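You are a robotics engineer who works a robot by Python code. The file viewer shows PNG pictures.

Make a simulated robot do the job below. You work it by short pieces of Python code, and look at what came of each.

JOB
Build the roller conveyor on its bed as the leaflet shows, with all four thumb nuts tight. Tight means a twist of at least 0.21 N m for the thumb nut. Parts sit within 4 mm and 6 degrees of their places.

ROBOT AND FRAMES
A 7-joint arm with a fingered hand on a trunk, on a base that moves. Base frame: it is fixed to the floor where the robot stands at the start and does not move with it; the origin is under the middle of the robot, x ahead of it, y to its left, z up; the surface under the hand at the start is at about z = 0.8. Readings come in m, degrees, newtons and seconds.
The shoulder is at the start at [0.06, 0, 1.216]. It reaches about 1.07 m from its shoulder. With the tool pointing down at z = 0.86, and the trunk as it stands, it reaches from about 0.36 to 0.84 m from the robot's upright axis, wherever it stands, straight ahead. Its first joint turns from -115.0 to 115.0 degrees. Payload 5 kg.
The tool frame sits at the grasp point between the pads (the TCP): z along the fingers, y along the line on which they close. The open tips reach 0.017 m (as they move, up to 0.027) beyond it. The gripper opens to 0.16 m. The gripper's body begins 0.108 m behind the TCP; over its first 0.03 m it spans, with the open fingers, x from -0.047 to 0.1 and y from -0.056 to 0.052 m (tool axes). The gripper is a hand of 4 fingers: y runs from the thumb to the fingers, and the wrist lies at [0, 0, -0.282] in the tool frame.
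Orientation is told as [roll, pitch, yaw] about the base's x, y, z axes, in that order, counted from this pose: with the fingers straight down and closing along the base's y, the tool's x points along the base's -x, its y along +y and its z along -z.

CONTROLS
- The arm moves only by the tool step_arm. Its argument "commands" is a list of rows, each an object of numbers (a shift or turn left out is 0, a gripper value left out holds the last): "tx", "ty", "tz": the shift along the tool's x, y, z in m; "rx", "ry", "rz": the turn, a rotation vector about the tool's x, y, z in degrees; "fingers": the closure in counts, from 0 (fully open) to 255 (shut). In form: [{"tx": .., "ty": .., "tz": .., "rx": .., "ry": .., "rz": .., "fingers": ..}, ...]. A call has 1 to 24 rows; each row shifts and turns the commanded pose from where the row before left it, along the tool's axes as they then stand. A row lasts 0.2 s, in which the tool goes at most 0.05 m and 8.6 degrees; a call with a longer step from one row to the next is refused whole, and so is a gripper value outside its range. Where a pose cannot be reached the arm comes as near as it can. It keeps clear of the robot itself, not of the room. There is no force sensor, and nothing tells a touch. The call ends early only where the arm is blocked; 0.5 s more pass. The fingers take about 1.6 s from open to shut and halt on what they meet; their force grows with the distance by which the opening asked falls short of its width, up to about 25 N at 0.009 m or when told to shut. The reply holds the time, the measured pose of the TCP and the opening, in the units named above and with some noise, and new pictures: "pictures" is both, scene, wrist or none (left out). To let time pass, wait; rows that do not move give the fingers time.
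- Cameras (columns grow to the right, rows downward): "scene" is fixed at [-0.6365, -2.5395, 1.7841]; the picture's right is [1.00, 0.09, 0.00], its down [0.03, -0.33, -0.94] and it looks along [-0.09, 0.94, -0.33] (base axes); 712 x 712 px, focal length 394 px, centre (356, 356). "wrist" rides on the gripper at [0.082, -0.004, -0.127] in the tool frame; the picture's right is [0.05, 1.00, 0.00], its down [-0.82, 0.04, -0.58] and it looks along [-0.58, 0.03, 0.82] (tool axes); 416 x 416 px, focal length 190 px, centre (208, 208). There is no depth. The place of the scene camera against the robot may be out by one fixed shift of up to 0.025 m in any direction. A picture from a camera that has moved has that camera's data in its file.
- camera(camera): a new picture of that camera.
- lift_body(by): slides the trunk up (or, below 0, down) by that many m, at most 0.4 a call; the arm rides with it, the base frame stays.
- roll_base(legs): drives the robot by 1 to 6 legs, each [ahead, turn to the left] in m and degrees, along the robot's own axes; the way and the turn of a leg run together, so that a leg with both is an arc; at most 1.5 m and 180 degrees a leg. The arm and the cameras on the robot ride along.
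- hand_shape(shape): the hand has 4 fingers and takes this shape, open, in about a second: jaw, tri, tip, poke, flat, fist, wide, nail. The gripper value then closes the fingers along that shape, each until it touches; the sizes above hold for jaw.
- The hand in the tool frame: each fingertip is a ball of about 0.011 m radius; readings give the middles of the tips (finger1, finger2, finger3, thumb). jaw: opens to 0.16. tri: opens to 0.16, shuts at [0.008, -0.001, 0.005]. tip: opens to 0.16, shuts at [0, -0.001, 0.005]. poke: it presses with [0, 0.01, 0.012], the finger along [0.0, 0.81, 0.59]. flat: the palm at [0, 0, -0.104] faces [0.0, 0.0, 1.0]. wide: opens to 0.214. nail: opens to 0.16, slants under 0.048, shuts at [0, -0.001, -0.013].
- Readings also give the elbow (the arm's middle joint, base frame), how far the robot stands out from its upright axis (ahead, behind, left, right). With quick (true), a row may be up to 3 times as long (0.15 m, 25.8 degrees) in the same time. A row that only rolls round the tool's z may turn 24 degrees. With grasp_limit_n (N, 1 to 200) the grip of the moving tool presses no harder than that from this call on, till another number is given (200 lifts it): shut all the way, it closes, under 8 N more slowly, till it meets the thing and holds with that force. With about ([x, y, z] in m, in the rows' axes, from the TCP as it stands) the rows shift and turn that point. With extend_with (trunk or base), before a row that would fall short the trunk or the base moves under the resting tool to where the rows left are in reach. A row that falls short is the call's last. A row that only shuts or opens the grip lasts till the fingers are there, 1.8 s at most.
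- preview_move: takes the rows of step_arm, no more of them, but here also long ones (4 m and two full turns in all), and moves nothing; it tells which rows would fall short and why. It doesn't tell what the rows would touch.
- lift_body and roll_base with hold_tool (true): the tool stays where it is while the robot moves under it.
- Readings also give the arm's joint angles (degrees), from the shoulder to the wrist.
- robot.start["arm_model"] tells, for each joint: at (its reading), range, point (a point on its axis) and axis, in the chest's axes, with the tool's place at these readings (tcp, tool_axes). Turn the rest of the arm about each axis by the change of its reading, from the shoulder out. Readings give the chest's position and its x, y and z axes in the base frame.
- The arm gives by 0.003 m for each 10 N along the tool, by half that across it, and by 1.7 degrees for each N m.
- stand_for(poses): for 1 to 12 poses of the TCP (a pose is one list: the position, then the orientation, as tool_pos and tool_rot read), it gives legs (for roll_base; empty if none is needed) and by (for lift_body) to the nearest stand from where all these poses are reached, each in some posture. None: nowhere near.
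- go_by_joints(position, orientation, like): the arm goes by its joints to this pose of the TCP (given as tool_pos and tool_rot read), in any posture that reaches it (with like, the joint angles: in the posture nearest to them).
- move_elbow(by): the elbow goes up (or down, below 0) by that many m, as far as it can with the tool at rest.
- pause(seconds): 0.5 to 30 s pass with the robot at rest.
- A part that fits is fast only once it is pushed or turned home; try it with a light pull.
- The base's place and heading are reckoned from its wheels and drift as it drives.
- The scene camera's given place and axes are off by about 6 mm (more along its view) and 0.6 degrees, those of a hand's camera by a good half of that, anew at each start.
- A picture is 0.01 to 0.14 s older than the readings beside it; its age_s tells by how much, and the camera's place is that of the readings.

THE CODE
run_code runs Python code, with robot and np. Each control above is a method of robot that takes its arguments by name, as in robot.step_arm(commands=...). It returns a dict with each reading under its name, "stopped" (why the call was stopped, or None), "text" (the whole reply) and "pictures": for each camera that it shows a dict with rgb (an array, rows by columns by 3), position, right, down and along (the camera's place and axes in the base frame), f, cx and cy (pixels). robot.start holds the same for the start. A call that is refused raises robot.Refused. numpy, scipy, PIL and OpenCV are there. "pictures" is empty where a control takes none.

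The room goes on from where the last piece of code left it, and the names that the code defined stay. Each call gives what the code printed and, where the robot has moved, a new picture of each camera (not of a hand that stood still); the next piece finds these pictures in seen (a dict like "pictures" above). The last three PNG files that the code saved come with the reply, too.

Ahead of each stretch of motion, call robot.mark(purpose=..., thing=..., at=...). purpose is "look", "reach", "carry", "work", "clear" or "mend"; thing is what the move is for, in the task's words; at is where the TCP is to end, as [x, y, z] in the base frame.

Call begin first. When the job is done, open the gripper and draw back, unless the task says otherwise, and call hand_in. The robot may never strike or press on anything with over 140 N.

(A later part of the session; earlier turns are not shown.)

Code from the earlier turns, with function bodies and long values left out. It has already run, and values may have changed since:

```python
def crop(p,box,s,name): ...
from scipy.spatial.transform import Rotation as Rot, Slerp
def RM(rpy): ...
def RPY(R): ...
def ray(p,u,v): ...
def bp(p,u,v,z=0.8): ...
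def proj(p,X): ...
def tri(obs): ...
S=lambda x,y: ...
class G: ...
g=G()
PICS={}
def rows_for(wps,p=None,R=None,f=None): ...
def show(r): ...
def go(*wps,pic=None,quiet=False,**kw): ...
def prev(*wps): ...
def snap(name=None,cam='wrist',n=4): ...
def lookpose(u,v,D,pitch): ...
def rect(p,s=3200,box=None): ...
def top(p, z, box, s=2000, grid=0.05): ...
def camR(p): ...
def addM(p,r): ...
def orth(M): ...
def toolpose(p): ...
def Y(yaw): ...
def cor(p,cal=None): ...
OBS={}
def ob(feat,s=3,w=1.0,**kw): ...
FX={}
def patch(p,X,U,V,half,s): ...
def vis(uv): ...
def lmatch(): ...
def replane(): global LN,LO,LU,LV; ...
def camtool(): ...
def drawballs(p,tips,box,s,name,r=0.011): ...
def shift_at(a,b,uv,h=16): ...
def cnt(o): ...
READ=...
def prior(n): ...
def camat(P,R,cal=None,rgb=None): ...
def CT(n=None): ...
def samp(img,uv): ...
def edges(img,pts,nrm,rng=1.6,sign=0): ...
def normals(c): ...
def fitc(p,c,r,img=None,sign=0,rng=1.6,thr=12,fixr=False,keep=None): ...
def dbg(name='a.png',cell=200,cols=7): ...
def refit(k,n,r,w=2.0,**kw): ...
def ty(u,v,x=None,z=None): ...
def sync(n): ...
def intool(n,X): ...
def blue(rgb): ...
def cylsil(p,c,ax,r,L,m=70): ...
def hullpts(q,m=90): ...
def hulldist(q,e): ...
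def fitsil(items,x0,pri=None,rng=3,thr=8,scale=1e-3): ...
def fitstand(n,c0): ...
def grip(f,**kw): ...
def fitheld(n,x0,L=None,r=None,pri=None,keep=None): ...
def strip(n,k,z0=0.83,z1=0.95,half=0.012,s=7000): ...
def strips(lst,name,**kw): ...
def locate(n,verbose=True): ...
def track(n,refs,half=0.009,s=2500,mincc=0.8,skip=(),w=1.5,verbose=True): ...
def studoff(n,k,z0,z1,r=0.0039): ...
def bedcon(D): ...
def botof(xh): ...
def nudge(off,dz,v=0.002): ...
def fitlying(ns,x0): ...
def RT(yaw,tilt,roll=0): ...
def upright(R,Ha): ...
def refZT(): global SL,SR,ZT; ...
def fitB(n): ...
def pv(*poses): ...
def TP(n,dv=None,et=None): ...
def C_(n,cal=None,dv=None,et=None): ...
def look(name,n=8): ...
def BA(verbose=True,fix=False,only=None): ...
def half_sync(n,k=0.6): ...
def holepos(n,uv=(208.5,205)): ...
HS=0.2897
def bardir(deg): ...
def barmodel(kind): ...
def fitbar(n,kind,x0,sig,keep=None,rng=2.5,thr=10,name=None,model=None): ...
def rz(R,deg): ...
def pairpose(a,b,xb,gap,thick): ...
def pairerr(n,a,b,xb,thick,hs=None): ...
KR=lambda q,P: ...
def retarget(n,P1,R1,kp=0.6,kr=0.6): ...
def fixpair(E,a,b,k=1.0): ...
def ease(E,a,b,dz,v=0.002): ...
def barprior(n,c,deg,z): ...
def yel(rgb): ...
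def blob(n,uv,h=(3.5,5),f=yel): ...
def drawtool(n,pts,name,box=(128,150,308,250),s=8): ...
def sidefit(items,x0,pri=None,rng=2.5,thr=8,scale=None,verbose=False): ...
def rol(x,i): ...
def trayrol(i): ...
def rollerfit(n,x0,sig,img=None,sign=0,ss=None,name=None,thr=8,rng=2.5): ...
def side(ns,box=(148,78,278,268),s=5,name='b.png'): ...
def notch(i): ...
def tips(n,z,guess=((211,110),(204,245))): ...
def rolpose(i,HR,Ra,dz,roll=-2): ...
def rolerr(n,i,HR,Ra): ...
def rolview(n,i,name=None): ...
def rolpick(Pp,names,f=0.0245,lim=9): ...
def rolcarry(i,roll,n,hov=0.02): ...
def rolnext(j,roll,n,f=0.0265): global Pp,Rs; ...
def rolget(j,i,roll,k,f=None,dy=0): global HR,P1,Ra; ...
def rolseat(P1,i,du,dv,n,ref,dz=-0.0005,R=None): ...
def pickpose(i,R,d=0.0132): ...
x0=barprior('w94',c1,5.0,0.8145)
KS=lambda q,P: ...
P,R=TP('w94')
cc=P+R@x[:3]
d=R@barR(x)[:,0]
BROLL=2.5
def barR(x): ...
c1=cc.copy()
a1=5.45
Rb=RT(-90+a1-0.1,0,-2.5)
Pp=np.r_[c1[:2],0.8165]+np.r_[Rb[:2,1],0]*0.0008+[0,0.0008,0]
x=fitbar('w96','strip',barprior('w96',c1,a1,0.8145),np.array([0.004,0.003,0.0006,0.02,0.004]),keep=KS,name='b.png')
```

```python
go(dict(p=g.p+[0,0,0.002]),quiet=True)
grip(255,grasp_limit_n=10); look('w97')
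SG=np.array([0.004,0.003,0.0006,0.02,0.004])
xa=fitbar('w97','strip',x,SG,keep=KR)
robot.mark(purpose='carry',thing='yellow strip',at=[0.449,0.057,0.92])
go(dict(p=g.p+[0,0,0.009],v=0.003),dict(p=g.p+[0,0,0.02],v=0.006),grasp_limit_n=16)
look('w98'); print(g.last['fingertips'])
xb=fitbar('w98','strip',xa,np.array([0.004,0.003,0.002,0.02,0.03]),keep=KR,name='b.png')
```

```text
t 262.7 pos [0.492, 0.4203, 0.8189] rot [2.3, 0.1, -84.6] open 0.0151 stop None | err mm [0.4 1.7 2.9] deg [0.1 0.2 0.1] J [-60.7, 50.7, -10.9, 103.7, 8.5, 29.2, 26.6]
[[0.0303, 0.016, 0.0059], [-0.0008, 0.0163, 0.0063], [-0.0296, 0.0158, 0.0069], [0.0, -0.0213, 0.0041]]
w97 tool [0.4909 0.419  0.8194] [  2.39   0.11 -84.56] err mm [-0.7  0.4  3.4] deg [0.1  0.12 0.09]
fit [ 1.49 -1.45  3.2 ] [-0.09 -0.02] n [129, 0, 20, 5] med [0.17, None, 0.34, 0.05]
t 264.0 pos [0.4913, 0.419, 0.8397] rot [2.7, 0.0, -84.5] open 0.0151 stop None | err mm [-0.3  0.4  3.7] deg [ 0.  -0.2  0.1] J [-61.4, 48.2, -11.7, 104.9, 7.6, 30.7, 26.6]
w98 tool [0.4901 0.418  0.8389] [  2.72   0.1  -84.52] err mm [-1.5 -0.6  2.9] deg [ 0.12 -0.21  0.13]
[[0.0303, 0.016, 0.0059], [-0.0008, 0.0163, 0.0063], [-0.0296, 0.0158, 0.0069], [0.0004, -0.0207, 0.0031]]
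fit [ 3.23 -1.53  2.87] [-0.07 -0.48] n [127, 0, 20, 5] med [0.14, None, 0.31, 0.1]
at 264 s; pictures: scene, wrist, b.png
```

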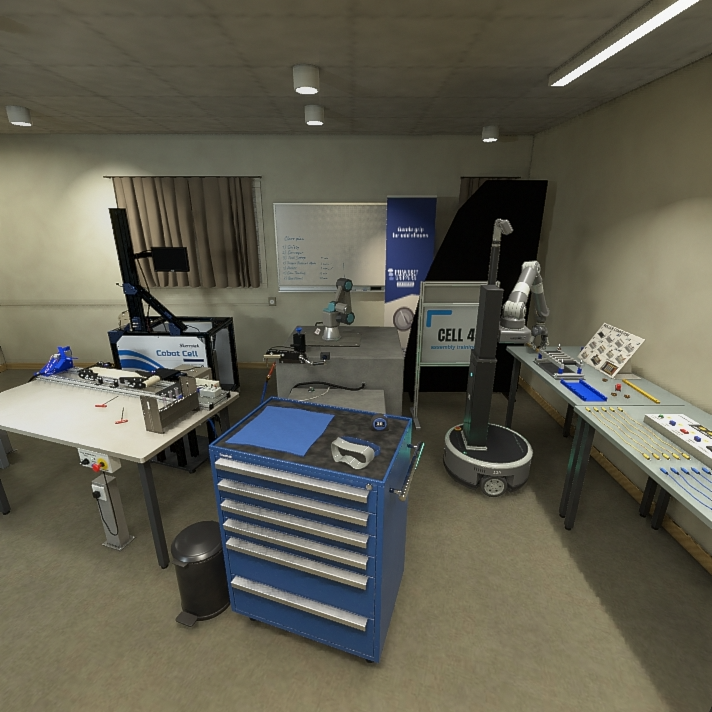

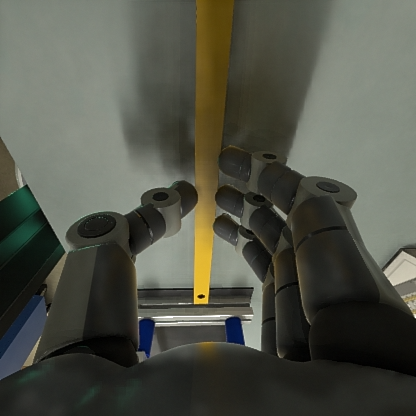

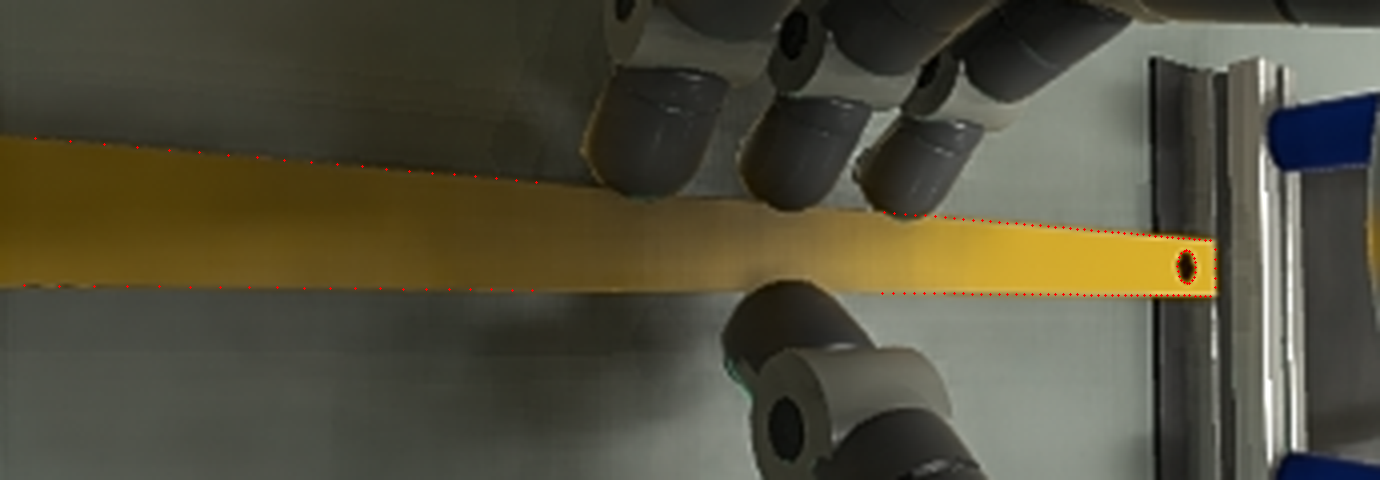

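```python
def stripmodel(hw):
    P,T,G_=barmodel('strip'); P=P.copy(); P[G_==0,1]*=hw/0.0087; return P,T,G_
for hw in (0.0087,0.0088,0.0089,0.009):
    print(hw); M=stripmodel(hw)
    for n in ('w94','w95','w96','w97','w98'):
        x0=np.array(barprior(n if n!='w98' else 'w97',c1,a1,0.8145)); 
        x=fitbar(n,'strip',x0,np.array([0.004,0.003,0.01,0.02,0.03]),keep=KR,model=M); print('      dz',round((x[2]-x0[2])*1000,2),'dpitch',round(np.degrees(x[4]-x0[4]),2),'dx',round((x[0]-x0[0])*1000,2))
```

```text
0.0087
fit [ 4.42 -1.54 49.1 ] [-0.4  -0.38] n [136, 0, 20, 5] med [0.14, None, 0.28, 0.18]
      dz -1.54 dpitch -0.06 dx 1.04
fit [ 1.71 -1.44  4.2 ] [-0.04 -0.18] n [131, 0, 20, 5] med [0.16, None, 0.25, 0.13]
      dz -1.22 dpitch -0.12 dx 2.32
fit [ 0.29 -0.68  3.75] [-0.1   0.06] n [132, 0, 20, 5] med [0.13, None, 0.19, 0.13]
      dz -1.34 dpitch 0.26 dx 1.48
fit [ 1.54 -1.46  3.1 ] [-0.09  0.01] n [129, 0, 20, 5] med [0.16, None, 0.35, 0.05]
      dz -1.82 dpitch 0.12 dx 2.82
fit [ 3.22 -1.53  2.91] [-0.07 -0.49] n [127, 0, 20, 5] med [0.14, None, 0.3, 0.1]
      dz -2.02 dpitch -0.39 dx 4.5
0.0088
fit [ 2.41 -1.51 50.8 ] [-0.4  -0.43] n [137, 0, 20, 5] med [0.12, None, 0.26, 0.23]
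      dz 0.17 dpitch -0.11 dx -0.97
fit [-0.33 -1.42  5.54] [-0.03 -0.25] n [132, 0, 20, 5] med [0.15, None, 0.23, 0.18]
      dz 0.12 dpitch -0.19 dx 0.28
fit [-1.81 -0.64  4.9 ] [-0.09  0.08] n [134, 0, 20, 5] med [0.13, None, 0.17, 0.2]
      dz -0.19 dpitch 0.28 dx -0.62
fit [-0.57 -1.43  4.53] [-0.08 -0.09] n [131, 0, 20, 5] med [0.15, None, 0.33, 0.09]
      dz -0.39 dpitch 0.02 dx 0.71
fit [ 0.9  -1.53  3.96] [-0.08 -0.4 ] n [128, 0, 20, 5] med [0.13, None, 0.26, 0.17]
      dz -0.97 dpitch -0.29 dx 2.18
0.0089
fit [ 0.27 -1.48 52.73] [-0.39 -0.54] n [139, 0, 20, 5] med [0.13, None, 0.23, 0.28]
      dz 2.1 dpitch -0.22 dx -3.11
fit [-2.39 -1.39  6.88] [-0.02 -0.31] n [134, 0, 20, 5] med [0.14, None, 0.21, 0.23]
      dz 1.46 dpitch -0.25 dx -1.79
fit [-4.09 -0.61  6.54] [-0.08 -0.05] n [135, 0, 20, 5] med [0.13, None, 0.16, 0.25]
      dz 1.45 dpitch 0.15 dx -2.9
fit [-2.51 -1.42  5.83] [-0.08 -0.17] n [133, 0, 20, 5] med [0.14, None, 0.32, 0.13]
      dz 0.9 dpitch -0.06 dx -1.23
fit [-1.18 -1.51  5.56] [-0.07 -0.57] n [129, 0, 20, 5] med [0.12, None, 0.23, 0.2]
      dz 0.63 dpitch -0.46 dx 0.11
0.009
fit [-1.91 -1.46 54.62] [-0.39 -0.61] n [140, 0, 20, 5] med [0.12, None, 0.22, 0.33]
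      dz 3.99 dpitch -0.29 dx -5.29
fit [-4.95 -1.37  8.41] [-0.02 -0.33] n [136, 0, 20, 5] med [0.15, None, 0.22, 0.32]
      dz 2.99 dpitch -0.27 dx -4.35
fit [-6.43 -0.59  8.01] [-0.08 -0.1 ] n [137, 0, 20, 5] med [0.13, None, 0.14, 0.31]
      dz 2.92 dpitch 0.1 dx -5.25
fit [-4.73 -1.4   7.06] [-0.08 -0.17] n [134, 0, 20, 5] med [0.14, None, 0.29, 0.18]
      dz 2.14 dpitch -0.06 dx -3.45
fit [-3.27 -1.48  6.9 ] [-0.06 -0.62] n [132, 0, 20, 5] med [0.12, None, 0.21, 0.27]
      dz 1.97 dpitch -0.51 dx -1.99
at 264 s; pictures: none, as the robot has not moved
```

```python
MS=stripmodel(0.0088); TS=0.013
xg=np.array(barprior('w97',c1,a1,0.8145)); xg[0]=-0.0007
xa=fitbar('w97','strip',xg,np.array([0.0003,0.003,0.0003,0.02,0.03]),keep=KR,model=MS)
SGH=np.array([0.0002,0.003,0.0004,0.02,0.03])
xb=fitbar('w98','strip',xa,SGH,keep=KR,model=MS)
Ph,Rh=pairpose('stNL','stNR',xb,0.022,TS); print(Ph,RPY(Rh))
go(dict(p=g.p+[0,0,0.04],v=0.025),dict(p=[0.485,0.405,0.95],v=0.04),dict(p=[0.475,0.35,0.99],v=0.04),dict(p=[Ph[0]+0.004,Ph[1]+0.05,0.992],v=0.042,R=Rh),dict(p=Ph+[0,0.008,0.008],v=0.022),dict(p=Ph,v=0.006),dict(n=1))
look('w99'); track('w99',['w48','w49','w50','w38','w39','w40','w51','w41'])
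xb=fitbar('w99','strip',xb,SGH,keep=KR,model=MS,name='b.png')
print(pairerr('w99','stNL','stNR',xb,TS)); crop(PICS['w99'],(0,0,416,416),3,'a.png')
```

```text
fit [-0.71 -1.44  4.75] [-0.09 -0.14] n [132, 0, 20, 5] med [0.17, None, 0.33, 0.1]
fit [-0.68 -1.51  4.75] [-0.07 -0.38] n [130, 0, 20, 5] med [0.15, None, 0.24, 0.19]
[0.4503 0.0577 0.978 ] [  2.5      0.3775 -84.3272]
t 267.9 pos [0.4542, 0.0567, 0.9789] rot [2.3, 0.5, -84.5] open 0.0152 stop None | err mm [ 3.9 -1.   0.9] deg [ 0.1  0.2 -0.2] J [-35.8, 7.9, -25.9, 146.7, 2.1, 27.9, -10.7]
Traceback (most recent call last):
  File "code112", line 8, in <module>
    look('w99'); track('w99',['w48','w49','w50','w38','w39','w40','w51','w41'])
    ~~~~^^^^^^^
  File "code48", line 9, in look
    EP[name]=g.ep; return _look(name,n)
                          ~~~~~^^^^^^^^
  File "code18", line 26, in look
    p=snap(name,n=n); addM(p,g.last); READ[name]=(g.last['tool_pos'],g.last['tool_rot']); DV.pop(name,None)
                      ~~~~^^^^^^^^^^
  File "code10", line 4, in addM
    R=RM(r['tool_rot']); MS.append(np.r_[R.T@(p['position']-np.array(r['tool_pos'])),Rot.from_matrix(R.T@camR(p)).as_rotvec(degrees=True)])
                         ^^^^^^^^^
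AttributeError: 'tuple' object has no attribute 'append'
at 268 s; pictures: scene, wrist
```

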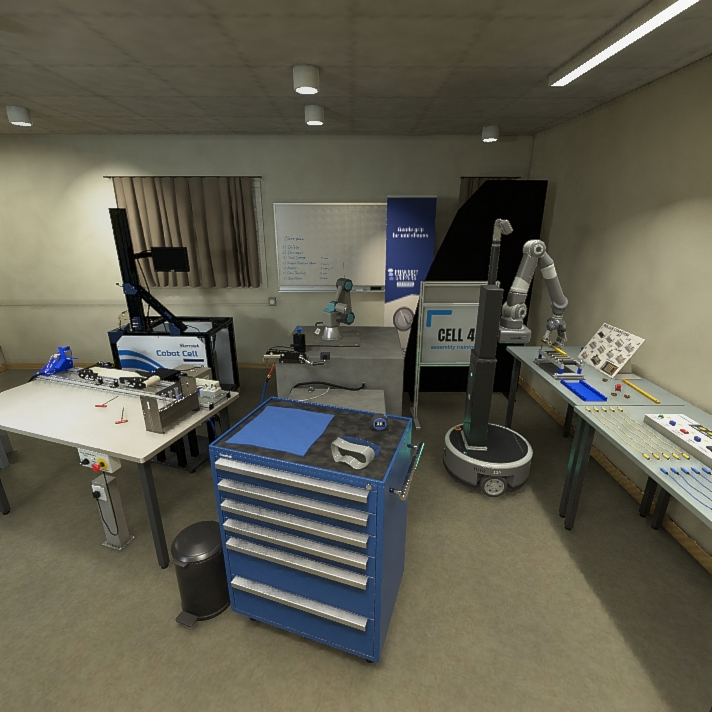

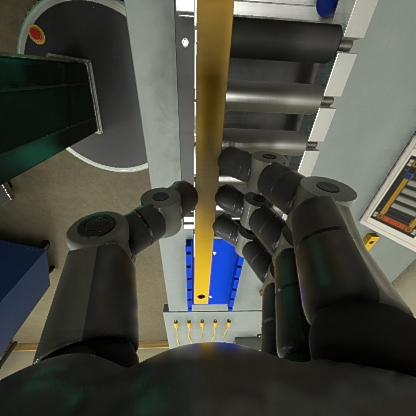

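```python
STM=MS
MS=[]
for n in READ: addM(PICS[n],dict(tool_pos=READ[n][0],tool_rot=READ[n][1]))
look('w99'); track('w99',['w48','w49','w50','w38','w39','w40','w51','w41'])
xb=fitbar('w99','strip',xb,SGH,keep=KR,model=STM,name='b.png')
print(pairerr('w99','stNL','stNR',xb,TS)); crop(PICS['w99'],(0,0,416,416),3,'a.png')
print({k:sorted(n for n in OBS[k] if n in('w48','w49','w50')) for k in OBS if any(n in OBS[k] for n in('w48','w49','w50'))})
```

```text
w99 tool [0.4529 0.0565 0.9792] [  2.32   0.45 -84.46] err mm [ 2.5 -1.2  1.2] deg [ 0.05  0.19 -0.13]
locate w99 dv [ 0.48  0.85  0.24 -0.09 -0.    0.01] {'scNL': [0.1, -0.1], 'y2a': [-0.1, -0.0], 'pl0': [0.1, 0.1], 'pl1': [0.2, -0.0], 'pl2': [-0.0, 0.2]}
fit [-0.57 -1.37  4.44] [-0.06 -0.34] n [131, 0, 20, 5] med [0.26, None, 0.29, 0.08]
[[ -3.3962   0.3373 -23.6082]
 [ -2.7103   0.2273 -23.9613]]
{'scNL': ['w48', 'w49', 'w50'], 'scFL': ['w48', 'w49', 'w50'], 'y2a': ['w48', 'w49', 'w50'], 'pl0': ['w48', 'w49', 'w50'], 'pl1': ['w48', 'w49', 'w50'], 'pl2': ['w48', 'w49', 'w50']}
at 268 s; pictures: b.png, a.png
```

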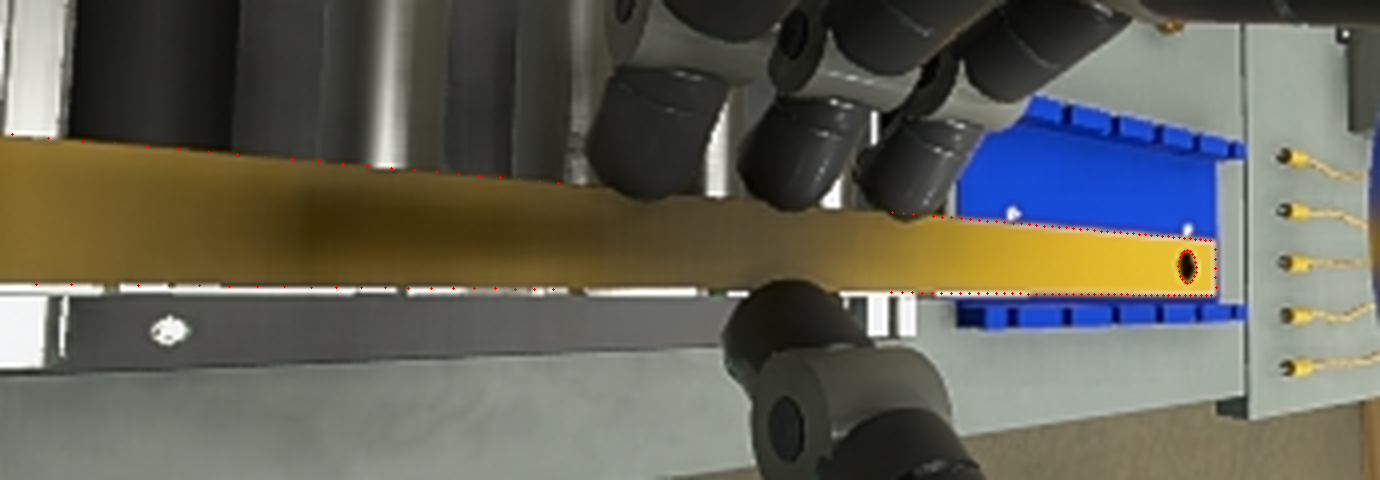

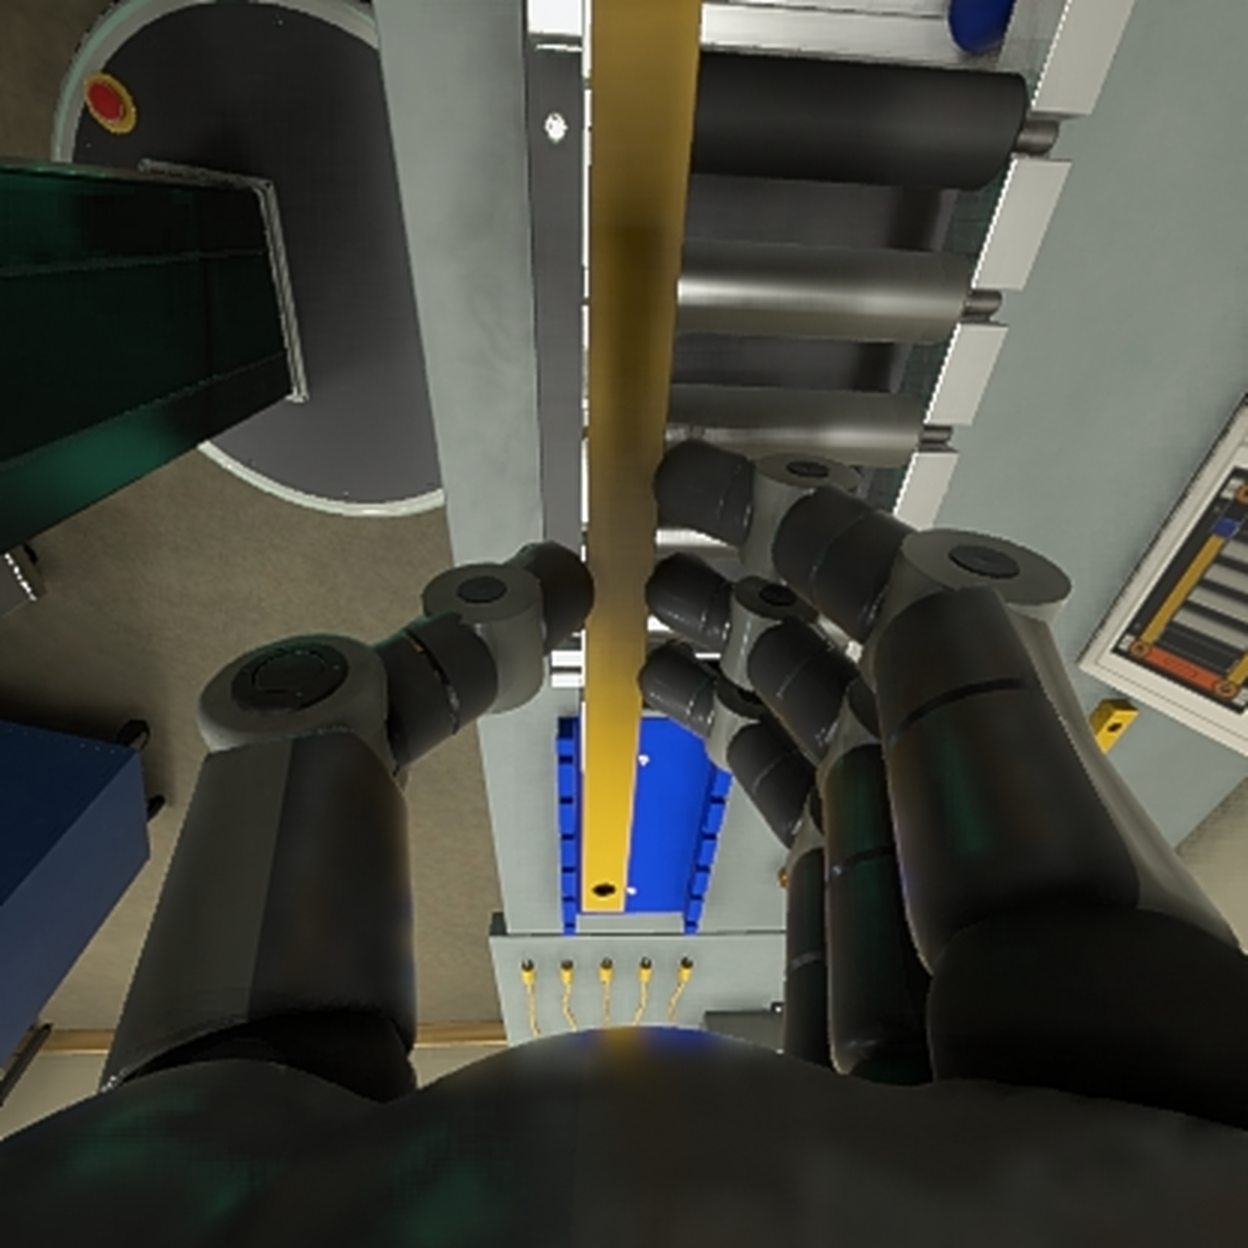

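```python
E=pairerr('w99','stNL','stNR',xb,TS); off,dR=fixpair(E,'stNL','stNR',0.7)
go(dict(p=g.p+np.r_[off,-0.013],R=dR@g.R,v=0.007),dict(p=g.p+np.r_[off,-0.0195],v=0.0035),dict(n=1))
look('w100'); track('w100',['w99','w49','w50','w48'])
xb=fitbar('w100','strip',xb,SGH,keep=KR,model=STM)
E=pairerr('w100','stNL','stNR',xb,TS); print(E)
```

```text
t 268.1 pos [0.4543, 0.0569, 0.9789] rot [2.3, 0.5, -84.5] open 0.0152 stop None | err mm [ 6.1 -1.  20.4] deg [ 0.1  0.2 -0.3] J [-35.9, 7.9, -25.9, 146.8, 2.1, 27.9, -10.7]
w100 tool [0.4529 0.0566 0.9792] [  2.32   0.44 -84.46] err mm [ 4.7 -1.3 20.7] deg [ 0.05  0.18 -0.22]
locate w100 dv [ 0.46  0.78  0.29 -0.09 -0.01  0.01] {'scNL': [0.1, -0.1], 'y2a': [-0.2, 0.0], 'pl0': [0.1, 0.1], 'pl1': [0.2, -0.1], 'pl2': [-0.0, 0.2]}
fit [-0.45 -1.38  4.35] [-0.04 -0.34] n [129, 0, 20, 5] med [0.24, None, 0.29, 0.07]
[[ -3.4426   0.1439 -23.7154]
 [ -2.7127   0.0382 -24.0462]]
at 268 s; pictures: scene, wrist
```

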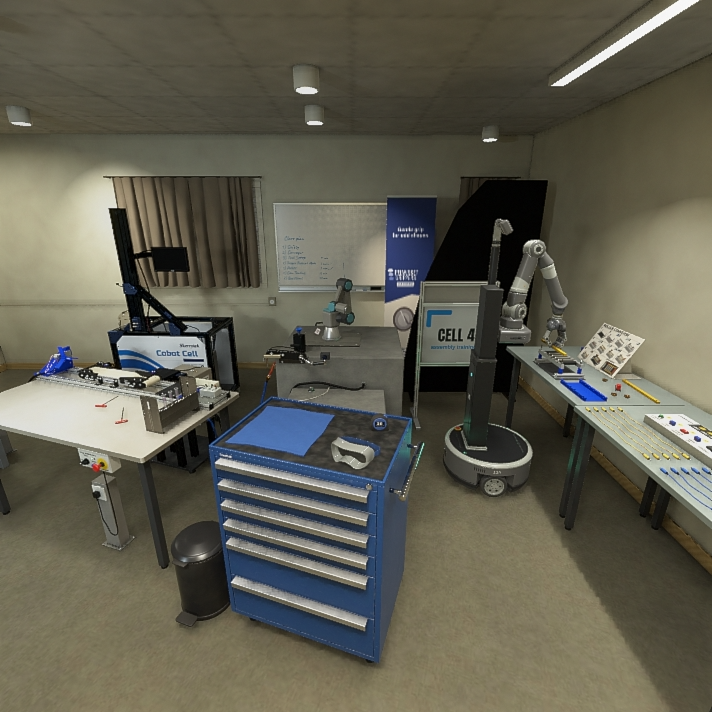

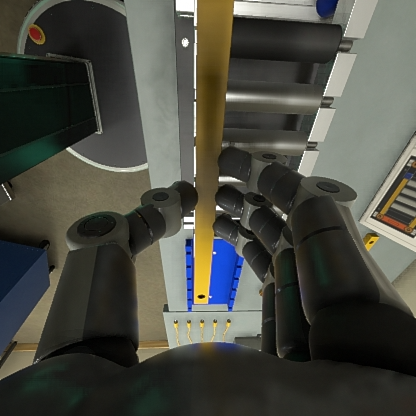

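```python
print(g.last['text']); print(robot.start['arm_model'])
```

```text
clock: 268.1
tool_pos: [0.4543, 0.0569, 0.9789]
tool_rot: [2.3, 0.5, -84.5]
opening: 0.0152
shape: jaw
fingertips: [[0.0303, 0.016, 0.0059], [-0.0008, 0.0163, 0.0063], [-0.0296, 0.0158, 0.0069], [0.0004, -0.0207, 0.0031]]
joint angles: [-35.9, 7.9, -25.9, 146.8, 2.1, 27.9, -10.7]
elbow: [0.2334, 0.0383, 1.5966]
out of reach, approached as far as the arm can: row 1 (row 1: joint 4 at its end (1 is at the shoulder); short by 0.007 m and 0.0 degrees)
joints allow a turn about the tool's z of: [290.0, -170.0]
trunk travel left (down, up): [-0.827, 0.163]
robot x, y, heading: [0.0936, -0.0044, -0.2]
stands out: [0.432, 0.302, 0.345, 0.345]
chest position: [0.0932, -0.0002, 1.2182]
chest axes: [[1.0, 0.0002, -0.0001], [-0.0002, 1.0, -0.0001], [0.0001, 0.0001, 1.0]]
{'at': [22.49, 11.85, -8.38, 104.75, -19.05, 74.89, -142.5], 'range': [[-112.0, 112.0], [-18.0, 155.0], [-147.0, 147.0], [2.0, 147.0], [-164.0, 164.0], [-164.0, 164.0], [-172.0, 172.0]], 'point': [[0.06, 0.0, -0.0999], [0.06, 0.0, 0.0001], [0.082, -0.0091, 0.1137], [0.1665, -0.0503, 0.3707], [0.2782, -0.1174, 0.35], [0.4821, -0.2426, 0.2309], [0.4821, -0.2426, 0.1609]], 'axis': [[0.0, 0.0, -1.0], [0.3826, 0.9239, 0.0], [0.1896, -0.0785, 0.9787], [0.5102, 0.8595, -0.0299], [0.7629, -0.4684, -0.4456], [0.687, 0.527, -0.5002], [0.0001, -0.0002, -1.0]], 'slides': [False, False, False, False, False, False, False], 'tcp': [0.4821, -0.2426, -0.0508], 'tool_axes': [[-1.0, 0.0001, -0.0001], [0.0001, 1.0, -0.0002], [0.0001, -0.0002, -1.0]]}
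at 268 s; pictures: none, as the robot has not moved
```

```python
def go(*wps,pic=None,quiet=False,**kw):
    rows,p,R,f=rows_for(wps)
    for i in range(0,len(rows),24):
        a=dict(kw)
        if pic and i+24>=len(rows): a['pictures']=pic
        r=robot.step_arm(commands=rows[i:i+24],**a); g.last=r
        if r['stopped'] or 'out of reach' in r['text']:
            print('STOPPED',r['text']); g.p=np.array(r['tool_pos']); g.R=RM(r['tool_rot']); g.f=f
            raise RuntimeError('stopped')
    g.p,g.R,g.f=p,R,f
    if not quiet: show(r)
    return r
robot.mark(purpose='carry',thing='yellow strip',at=[0.4503,0.0577,0.92])
r=robot.lift_body(by=-0.13,hold_tool=True); g.last=r; print(r['text'])
g.p=np.array(r['tool_pos']); g.R=RM(r['tool_rot'])
look('w100'); track('w100',['w99','w49','w50','w48'])
xb=fitbar('w100','strip',xb,SGH,keep=KR,model=STM)
E=pairerr('w100','stNL','stNR',xb,TS); print(E)
```

```text
clock: 270.5
tool_pos: [0.4537, 0.0571, 0.9812]
tool_rot: [2.3, 0.4, -84.5]
opening: 0.0152
shape: jaw
fingertips: [[0.0303, 0.016, 0.0059], [-0.0008, 0.0163, 0.0063], [-0.0296, 0.0158, 0.0069], [0.0004, -0.0207, 0.0031]]
joint angles: [-41.8, -12.8, -28.3, 139.9, -23.2, 57.7, -2.0]
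elbow: [0.1261, -0.0477, 1.4713]
trunk travel left (down, up): [-0.697, 0.293]
robot x, y, heading: [0.0936, -0.0044, -0.2]
stands out: [0.431, 0.302, 0.345, 0.345]
chest position: [0.0921, 0.0006, 1.0897]
chest axes: [[1.0, 0.0002, 0.0], [-0.0002, 1.0, 0.0], [0.0, 0.0, 1.0]]
w100 tool [0.4526 0.0561 0.981 ] [  2.32   0.3  -84.5 ] err mm [-1.1 -1.  -0.2] deg [-0.1  -0.03 -0.  ]
locate w100 dv [ 0.32  0.48 -0.12  0.08  0.01  0.07] {'scNL': [0.0, -0.1], 'y2a': [-0.1, 0.0], 'pl0': [0.1, -0.0], 'pl1': [0.2, 0.0]}
fit [-0.33 -1.39  4.32] [-0.03 -0.27] n [127, 0, 20, 5] med [0.23, None, 0.26, 0.16]
[[ -2.944    0.8626 -25.3674]
 [ -2.1972   0.7581 -25.2672]]
at 271 s; pictures: scene, wrist
```

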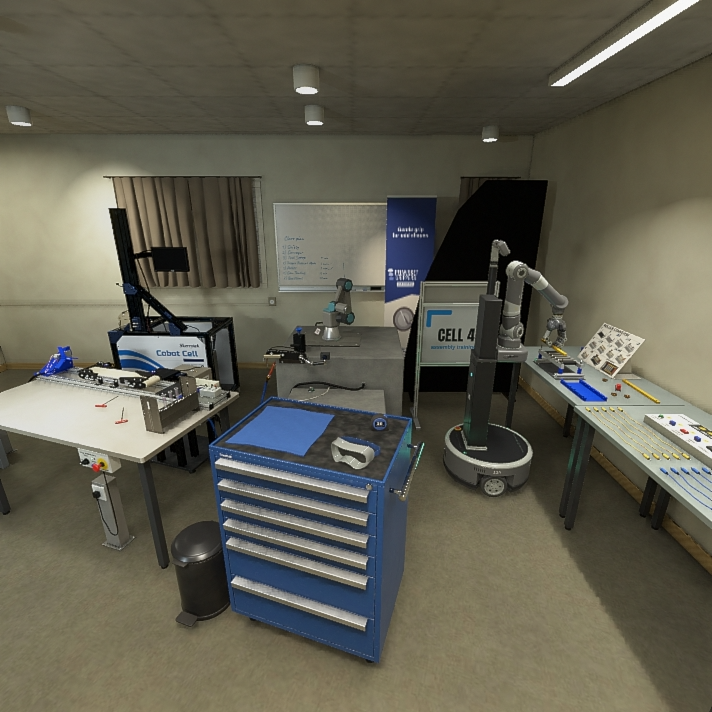

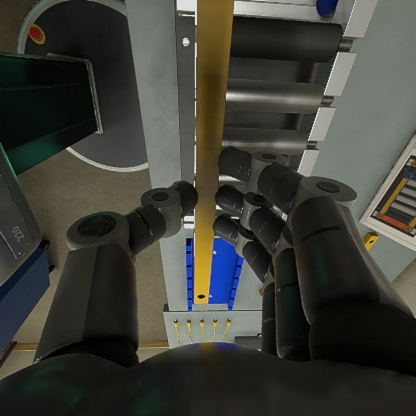

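```python
off,dR=fixpair(E,'stNL','stNR',0.7)
go(dict(p=g.p+np.r_[off,-0.012],R=dR@g.R,v=0.006),dict(p=g.p+np.r_[off,-0.019],v=0.0035),dict(n=1))
look('w101'); track('w101',['w100','w99','w49','w50','w48'])
xb=fitbar('w101','strip',xb,SGH,keep=KR,model=STM)
E=pairerr('w101','stNL','stNR',xb,TS); print(E)
```

```text
t 271.8 pos [0.4519, 0.0583, 0.9607] rot [2.3, 0.5, -84.0] open 0.0152 stop None | err mm [-0.   0.6 -1.5] deg [0.1 0.  0.4] J [-41.9, -10.4, -28.9, 141.5, -20.8, 53.2, -2.1]
w101 tool [0.4513 0.0576 0.9606] [  2.24   0.47 -83.98] err mm [-0.6 -0.1 -1.6] deg [0.06 0.07 0.42]
locate w101 dv [ 0.52  0.38  0.12 -0.08  0.02  0.01] {'scNL': [0.1, -0.1], 'y2a': [-0.1, -0.0], 'pl0': [0.0, 0.1], 'pl1': [-0.1, 0.0], 'pl2': [0.2, -0.0]}
fit [ 6.72 -1.44  2.36] [-0.05 -1.04] n [119, 0, 20, 5] med [0.16, None, 0.47, 0.03]
[[ 0.2073 -7.214  -5.3078]
 [-1.5229 -7.5901 -8.9817]]
at 272 s; pictures: scene, wrist
```

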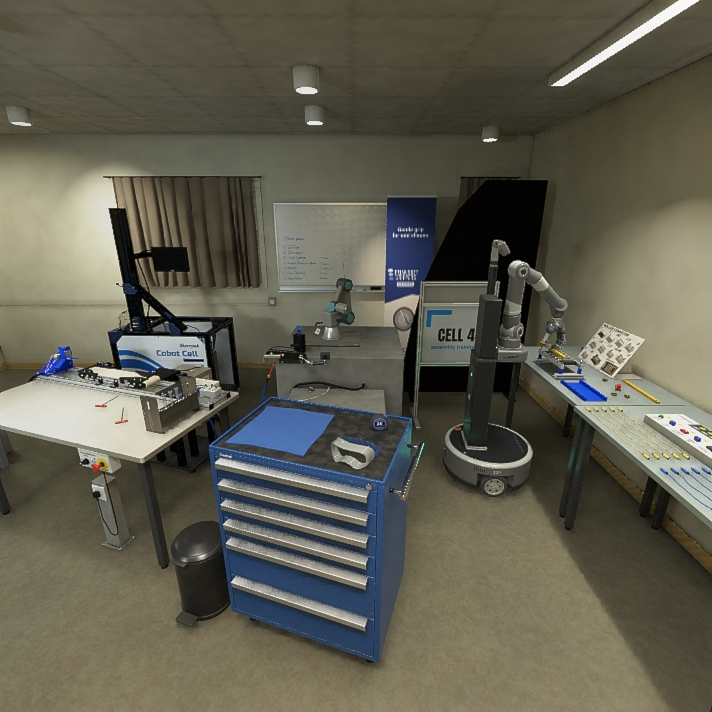

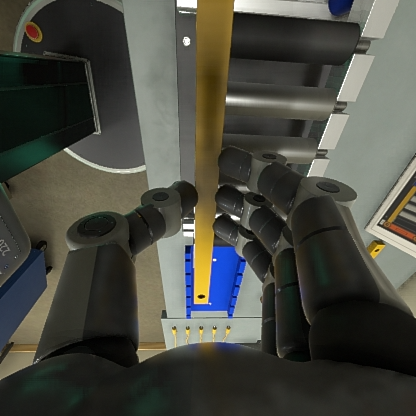

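```python
def holepx(n,c=(202,296.5),h=5):
    im=PICS[n]['rgb'].astype(float); u0,v0=int(c[0])-h,int(c[1])-h+1; a=im[v0:v0+2*h-1,u0:u0+2*h+1,0]
    w=np.clip(np.percentile(a,70)*0.85-a,0,None); V,U=np.mgrid[:a.shape[0],:a.shape[1]]
    return np.array([(w*U).sum()/w.sum()+u0+.5,(w*V).sum()/w.sum()+v0+.5]).round(2)
for n in ('w97','w98','w99','w100','w101'): print(n,holepx(n))
xb=np.array([-0.0007,-0.00142,0.0047,np.radians(-0.06),np.radians(-0.35)])
print(proj(CT(),xb[:3]+barR(xb)@[-HS/2,0,0]))
E=pairerr('w101','stNL','stNR',xb,TS); print(E)
```

```text
w97 [201.42 296.18]
w98 [201.25 296.55]
w99 [201.41 296.73]
w100 [201.37 296.68]
w101 [201.36 296.68]
[201.2124 296.7889]
[[-0.6391 -0.0288 -4.6524]
 [-2.4126 -0.391  -4.8603]]
at 272 s; pictures: none, as the robot has not moved
```

```python
off,dR=fixpair(E,'stNL','stNR',0.9)
go(dict(p=g.p+np.r_[off,-0.0025],R=dR@g.R,v=0.0015),dict(n=1))
look('w102'); track('w102',['w101','w100','w49','w50','w48'])
print(holepx('w102'))
E=pairerr('w102','stNL','stNR',xb,TS); print(E)
```

```text
t 272.5 pos [0.451, 0.0582, 0.9576] rot [2.3, 0.4, -84.6] open 0.0152 stop None | err mm [ 0.5  0.7 -2.1] deg [-0.  -0.   0.1] J [-41.7, -10.2, -28.9, 141.9, -20.6, 52.5, -1.5]
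w102 tool [0.4503 0.0574 0.9577] [  2.26   0.41 -84.6 ] err mm [-0.2 -0.1 -2. ] deg [0.   0.04 0.12]
locate w102 dv [ 0.91 -0.17 -0.1  -0.03  0.01  0.07] {'scNL': [0.0, 0.0], 'y2a': [-0.1, 0.0], 'pl0': [0.0, 0.1], 'pl1': [-0.0, 0.1], 'pl2': [0.3, -0.1]}
[201.37 296.68]
[[-1.3947  0.5936 -1.5451]
 [-0.3236  0.5211 -1.7816]]
at 273 s; pictures: scene, wrist
```

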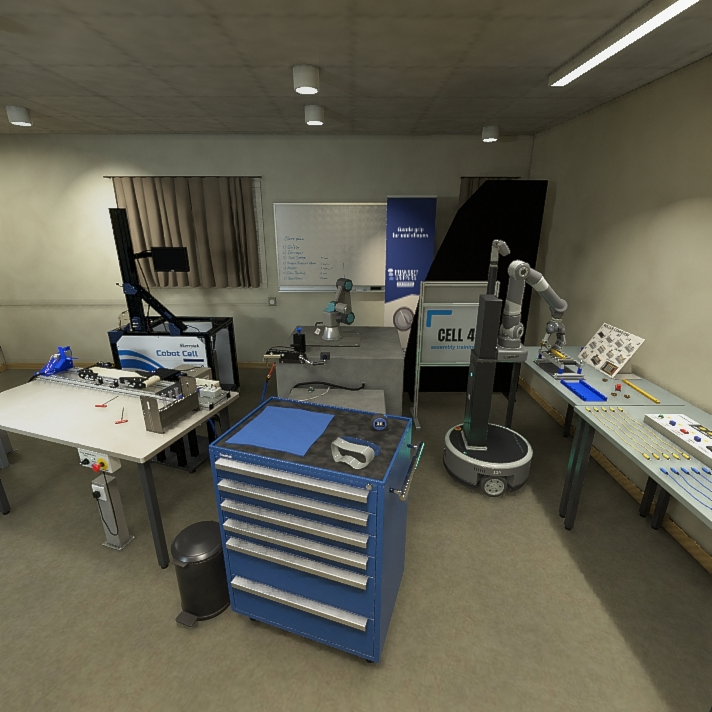

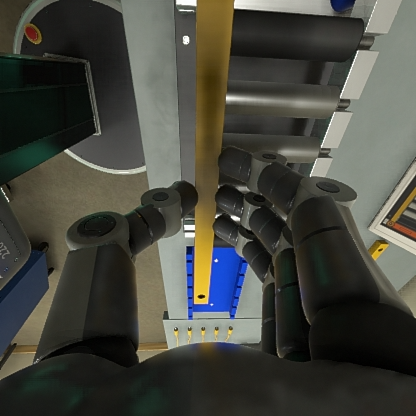

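```python
off,dR=fixpair(E,'stNL','stNR',0.75)
p0=g.p+np.r_[off,0]
go(dict(p=p0,R=dR@g.R),dict(p=p0+[0,0,-0.008],v=0.0016),dict(n=1))
look('w103'); track('w103',['w102','w101','w100','w49','w50','w48'])
print(holepx('w103'))
E=pairerr('w103','stNL','stNR',xb,TS); print(E)
side(['w102','w103'],(160,0,260,330),3)
```

```text
t 274.2 pos [0.4502, 0.0581, 0.9504] rot [2.3, 0.4, -84.6] open 0.0155 stop None | err mm [ 0.3  0.2 -1.3] deg [-0. -0. -0.] J [-41.8, -9.3, -29.0, 142.6, -19.6, 50.7, -1.4]
w103 tool [0.4496 0.0574 0.9501] [  2.29   0.41 -84.51] err mm [-0.2 -0.5 -1.6] deg [0.01 0.02 0.05]
locate w103 dv [ 0.32  0.36 -0.06 -0.02  0.02  0.07] {'scNL': [0.0, -0.1], 'y2a': [-0.1, -0.0], 'pl0': [-0.0, -0.1], 'pl1': [0.2, 0.0], 'pl2': [0.1, 0.2]}
[201.61 296.73]
[[ 0.0524  0.0493  5.9286]
 [ 0.6836 -0.0662  5.7637]]
at 274 s; pictures: scene, wrist, b.png
```

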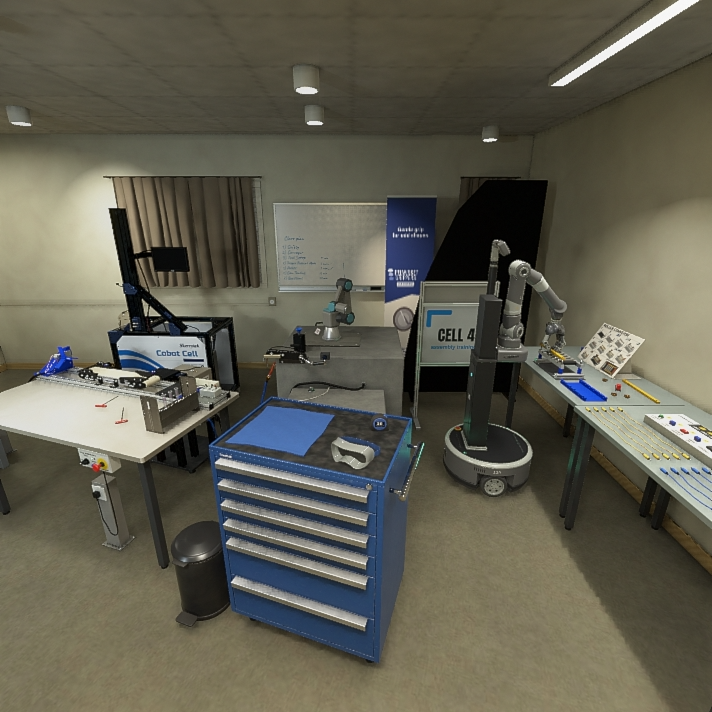

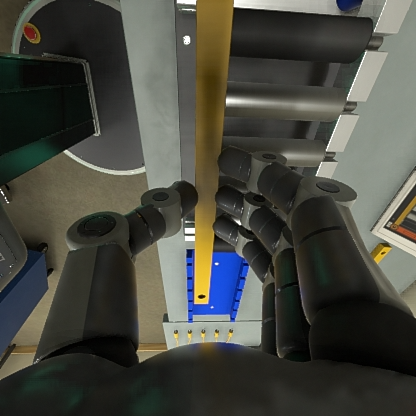

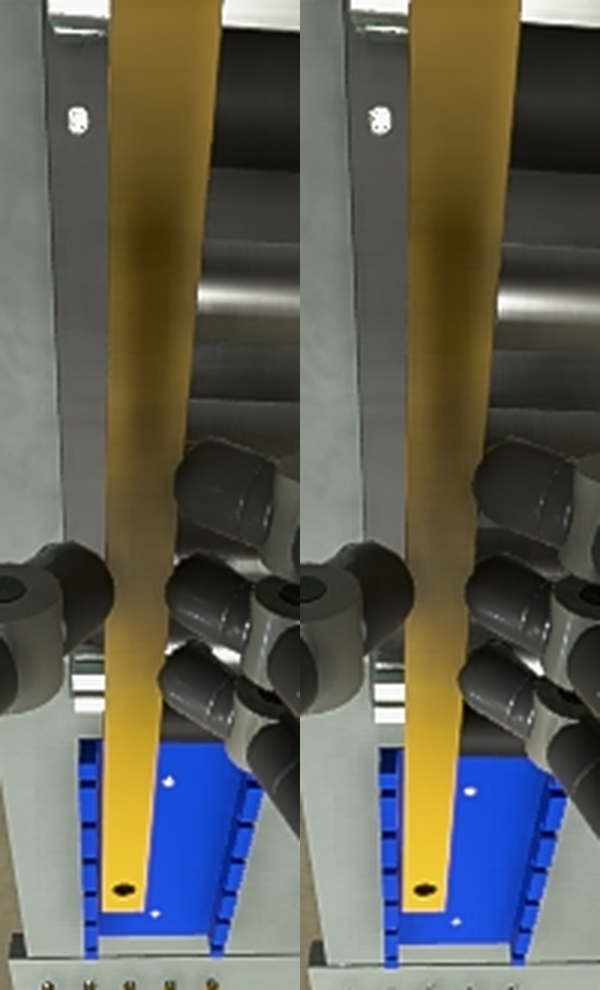

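```python
go(dict(p=g.p+[0,0,-0.010],v=0.0035),dict(p=g.p+[0,0,-0.028],v=0.0045),dict(n=1))
look('w104'); track('w104',['w103','w102','w51','w52','w50'])
print(holepx('w104'))
E=pairerr('w104','stNL','stNR',xb,TS); print(E)
crop(PICS['w104'],(0,0,416,416),3,'a.png')
```

```text
t 275.8 pos [0.4512, 0.0599, 0.9219] rot [2.3, 0.4, -84.6] open 0.0155 stop None | err mm [ 1.3  2.  -1.8] deg [-0. -0. -0.] J [-41.8, -5.3, -29.9, 144.3, -15.4, 44.2, -2.0]
w104 tool [0.4495 0.0587 0.9222] [  2.24   0.41 -84.5 ] err mm [-0.4  0.8 -1.5] deg [0.01 0.06 0.06]
locate w104 dv [ 0.25 -0.38  0.56 -0.05 -0.   -0.  ] {'scNR': [0.0, 0.3], 'scNL': [0.0, -0.0], 'y2a': [-0.0, -0.0]}
[202.65 297.96]
[[ 0.0935 -0.5102 33.339 ]
 [ 1.0348 -0.5953 33.0135]]
at 276 s; pictures: scene, wrist, a.png
```

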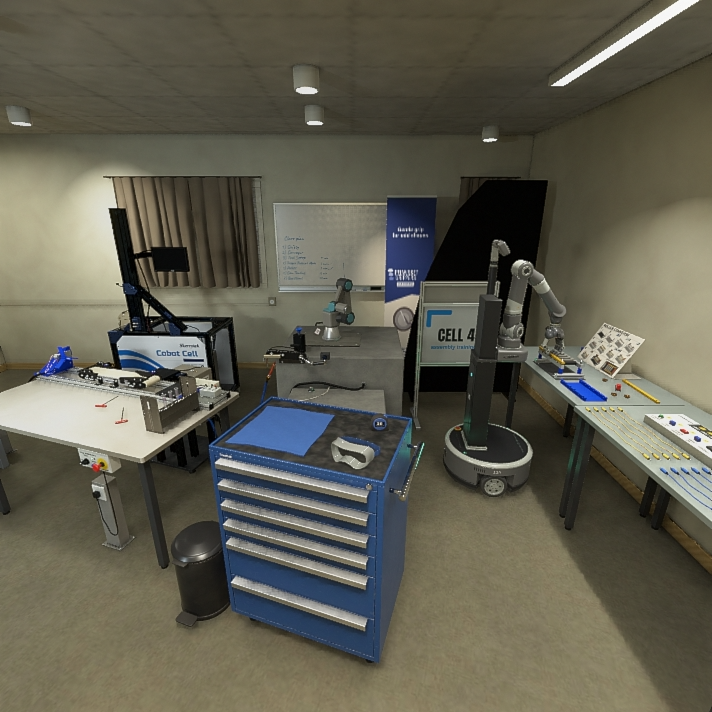

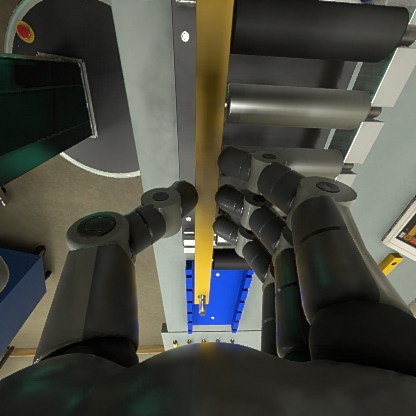

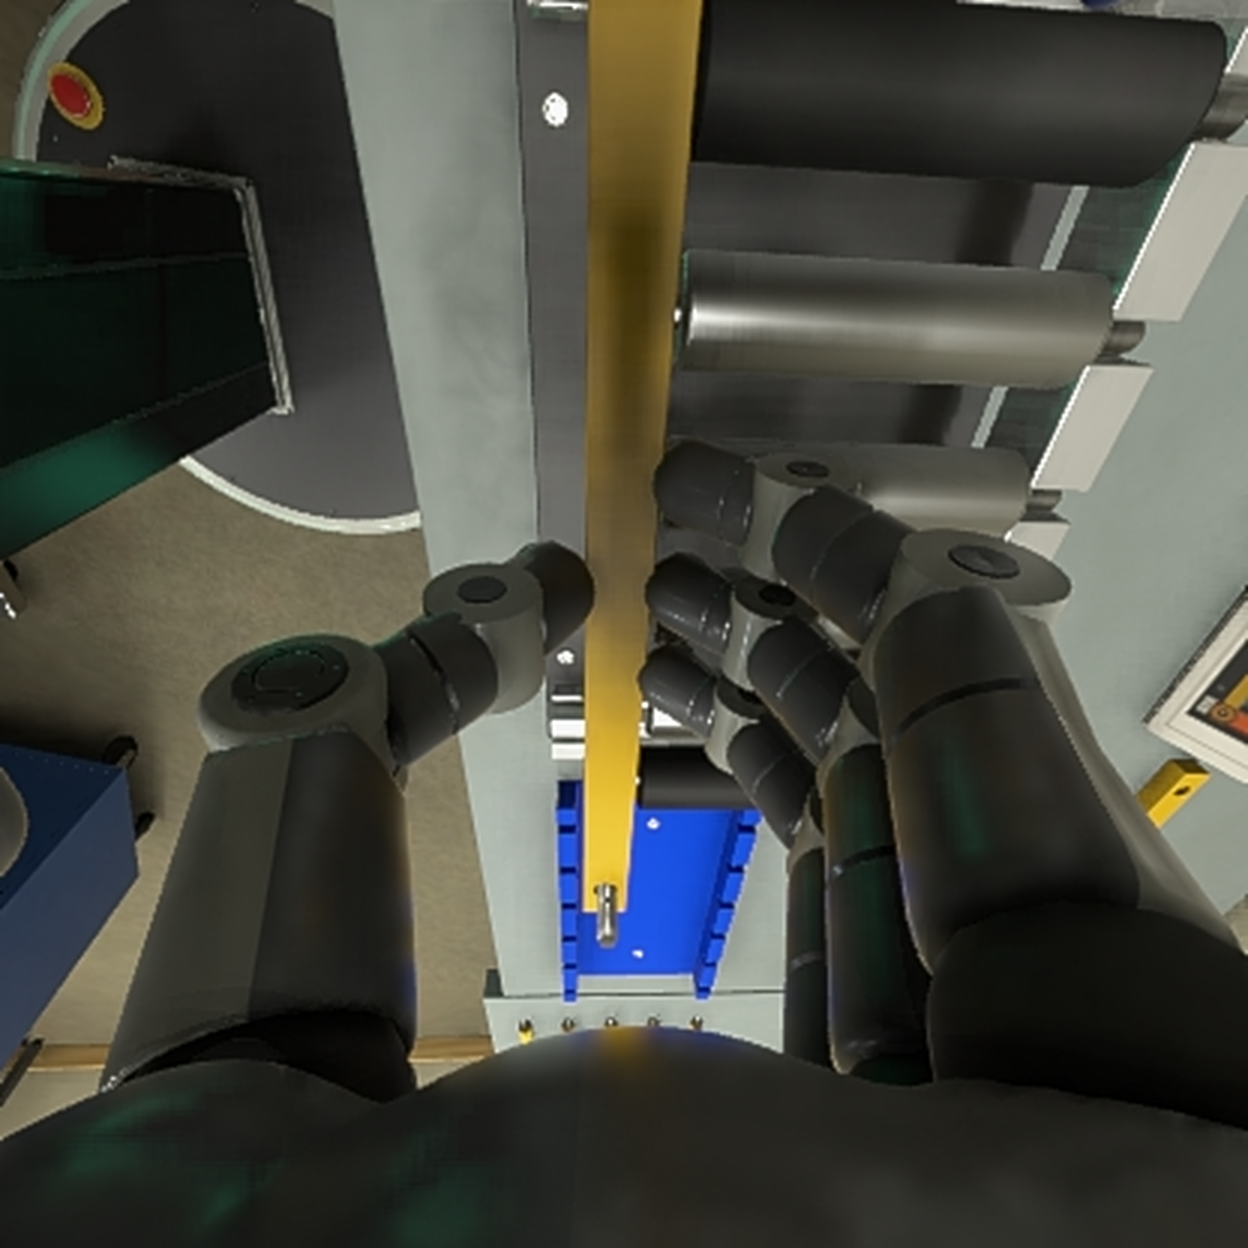

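```python
go(dict(p=g.p+[0,0,-0.002]),quiet=True)
robot.mark(purpose='clear',thing='yellow strip',at=[g.p[0],g.p[1],0.97])
grip(cnt(0.03)); look('w105')
c2=(FX['y2a']+FX['y2b'])/2; d=FX['y2a']-FX['y2b']; a2=np.degrees(np.arctan2(-d[0],d[1])); print(c2,a2)
Rb=RT(-90+a2-0.1,0,-2.5)
Pp=np.r_[c2[:2],0.8165]+np.r_[Rb[:2,1],0]*0.0005
wps=[dict(p=g.p+[0.001,0,0.02],v=0.02),dict(p=g.p+[0.015,-0.008,0.06],v=0.04),dict(p=[0.56,-0.04,0.995],f=cnt(0.034)),dict(p=[0.70,-0.19,0.985],R=Rb),dict(p=[0.825,-0.25,0.925]),dict(p=[Pp[0],Pp[1],0.885],v=0.03),dict(p=[Pp[0],Pp[1],0.862],v=0.012),dict(n=1)]
rows,_,_,_=rows_for(wps); print(len(rows)); print(robot.preview_move(commands=rows[:24])['text'])
```

```text
t 277.5 pos [0.4513, 0.0597, 0.9214] rot [2.4, 0.3, -84.7] open 0.0314 stop None | err mm [ 1.4  1.8 -0.3] deg [-0.1 -0.1 -0.1] J [-41.8, -5.0, -29.9, 144.4, -15.2, 43.8, -1.8]
[[0.0301, 0.0252, 0.0058], [0.0002, 0.0255, 0.0059], [-0.03, 0.0263, 0.0058], [0.0, -0.0265, 0.0048]]
w105 tool [0.4499 0.0586 0.9211] [  2.4    0.34 -84.62] err mm [ 0.   0.7 -0.6] deg [-0.05 -0.1  -0.05]
[ 0.8597 -0.2589  0.8141] 3.1755022630288567
21
every row is in reach
fingertips at the last pose, as now bent (base frame): [[0.885, -0.225, 0.854], [0.886, -0.255, 0.854], [0.89, -0.285, 0.854], [0.834, -0.258, 0.854]]
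at 278 s; pictures: scene, wrist
```

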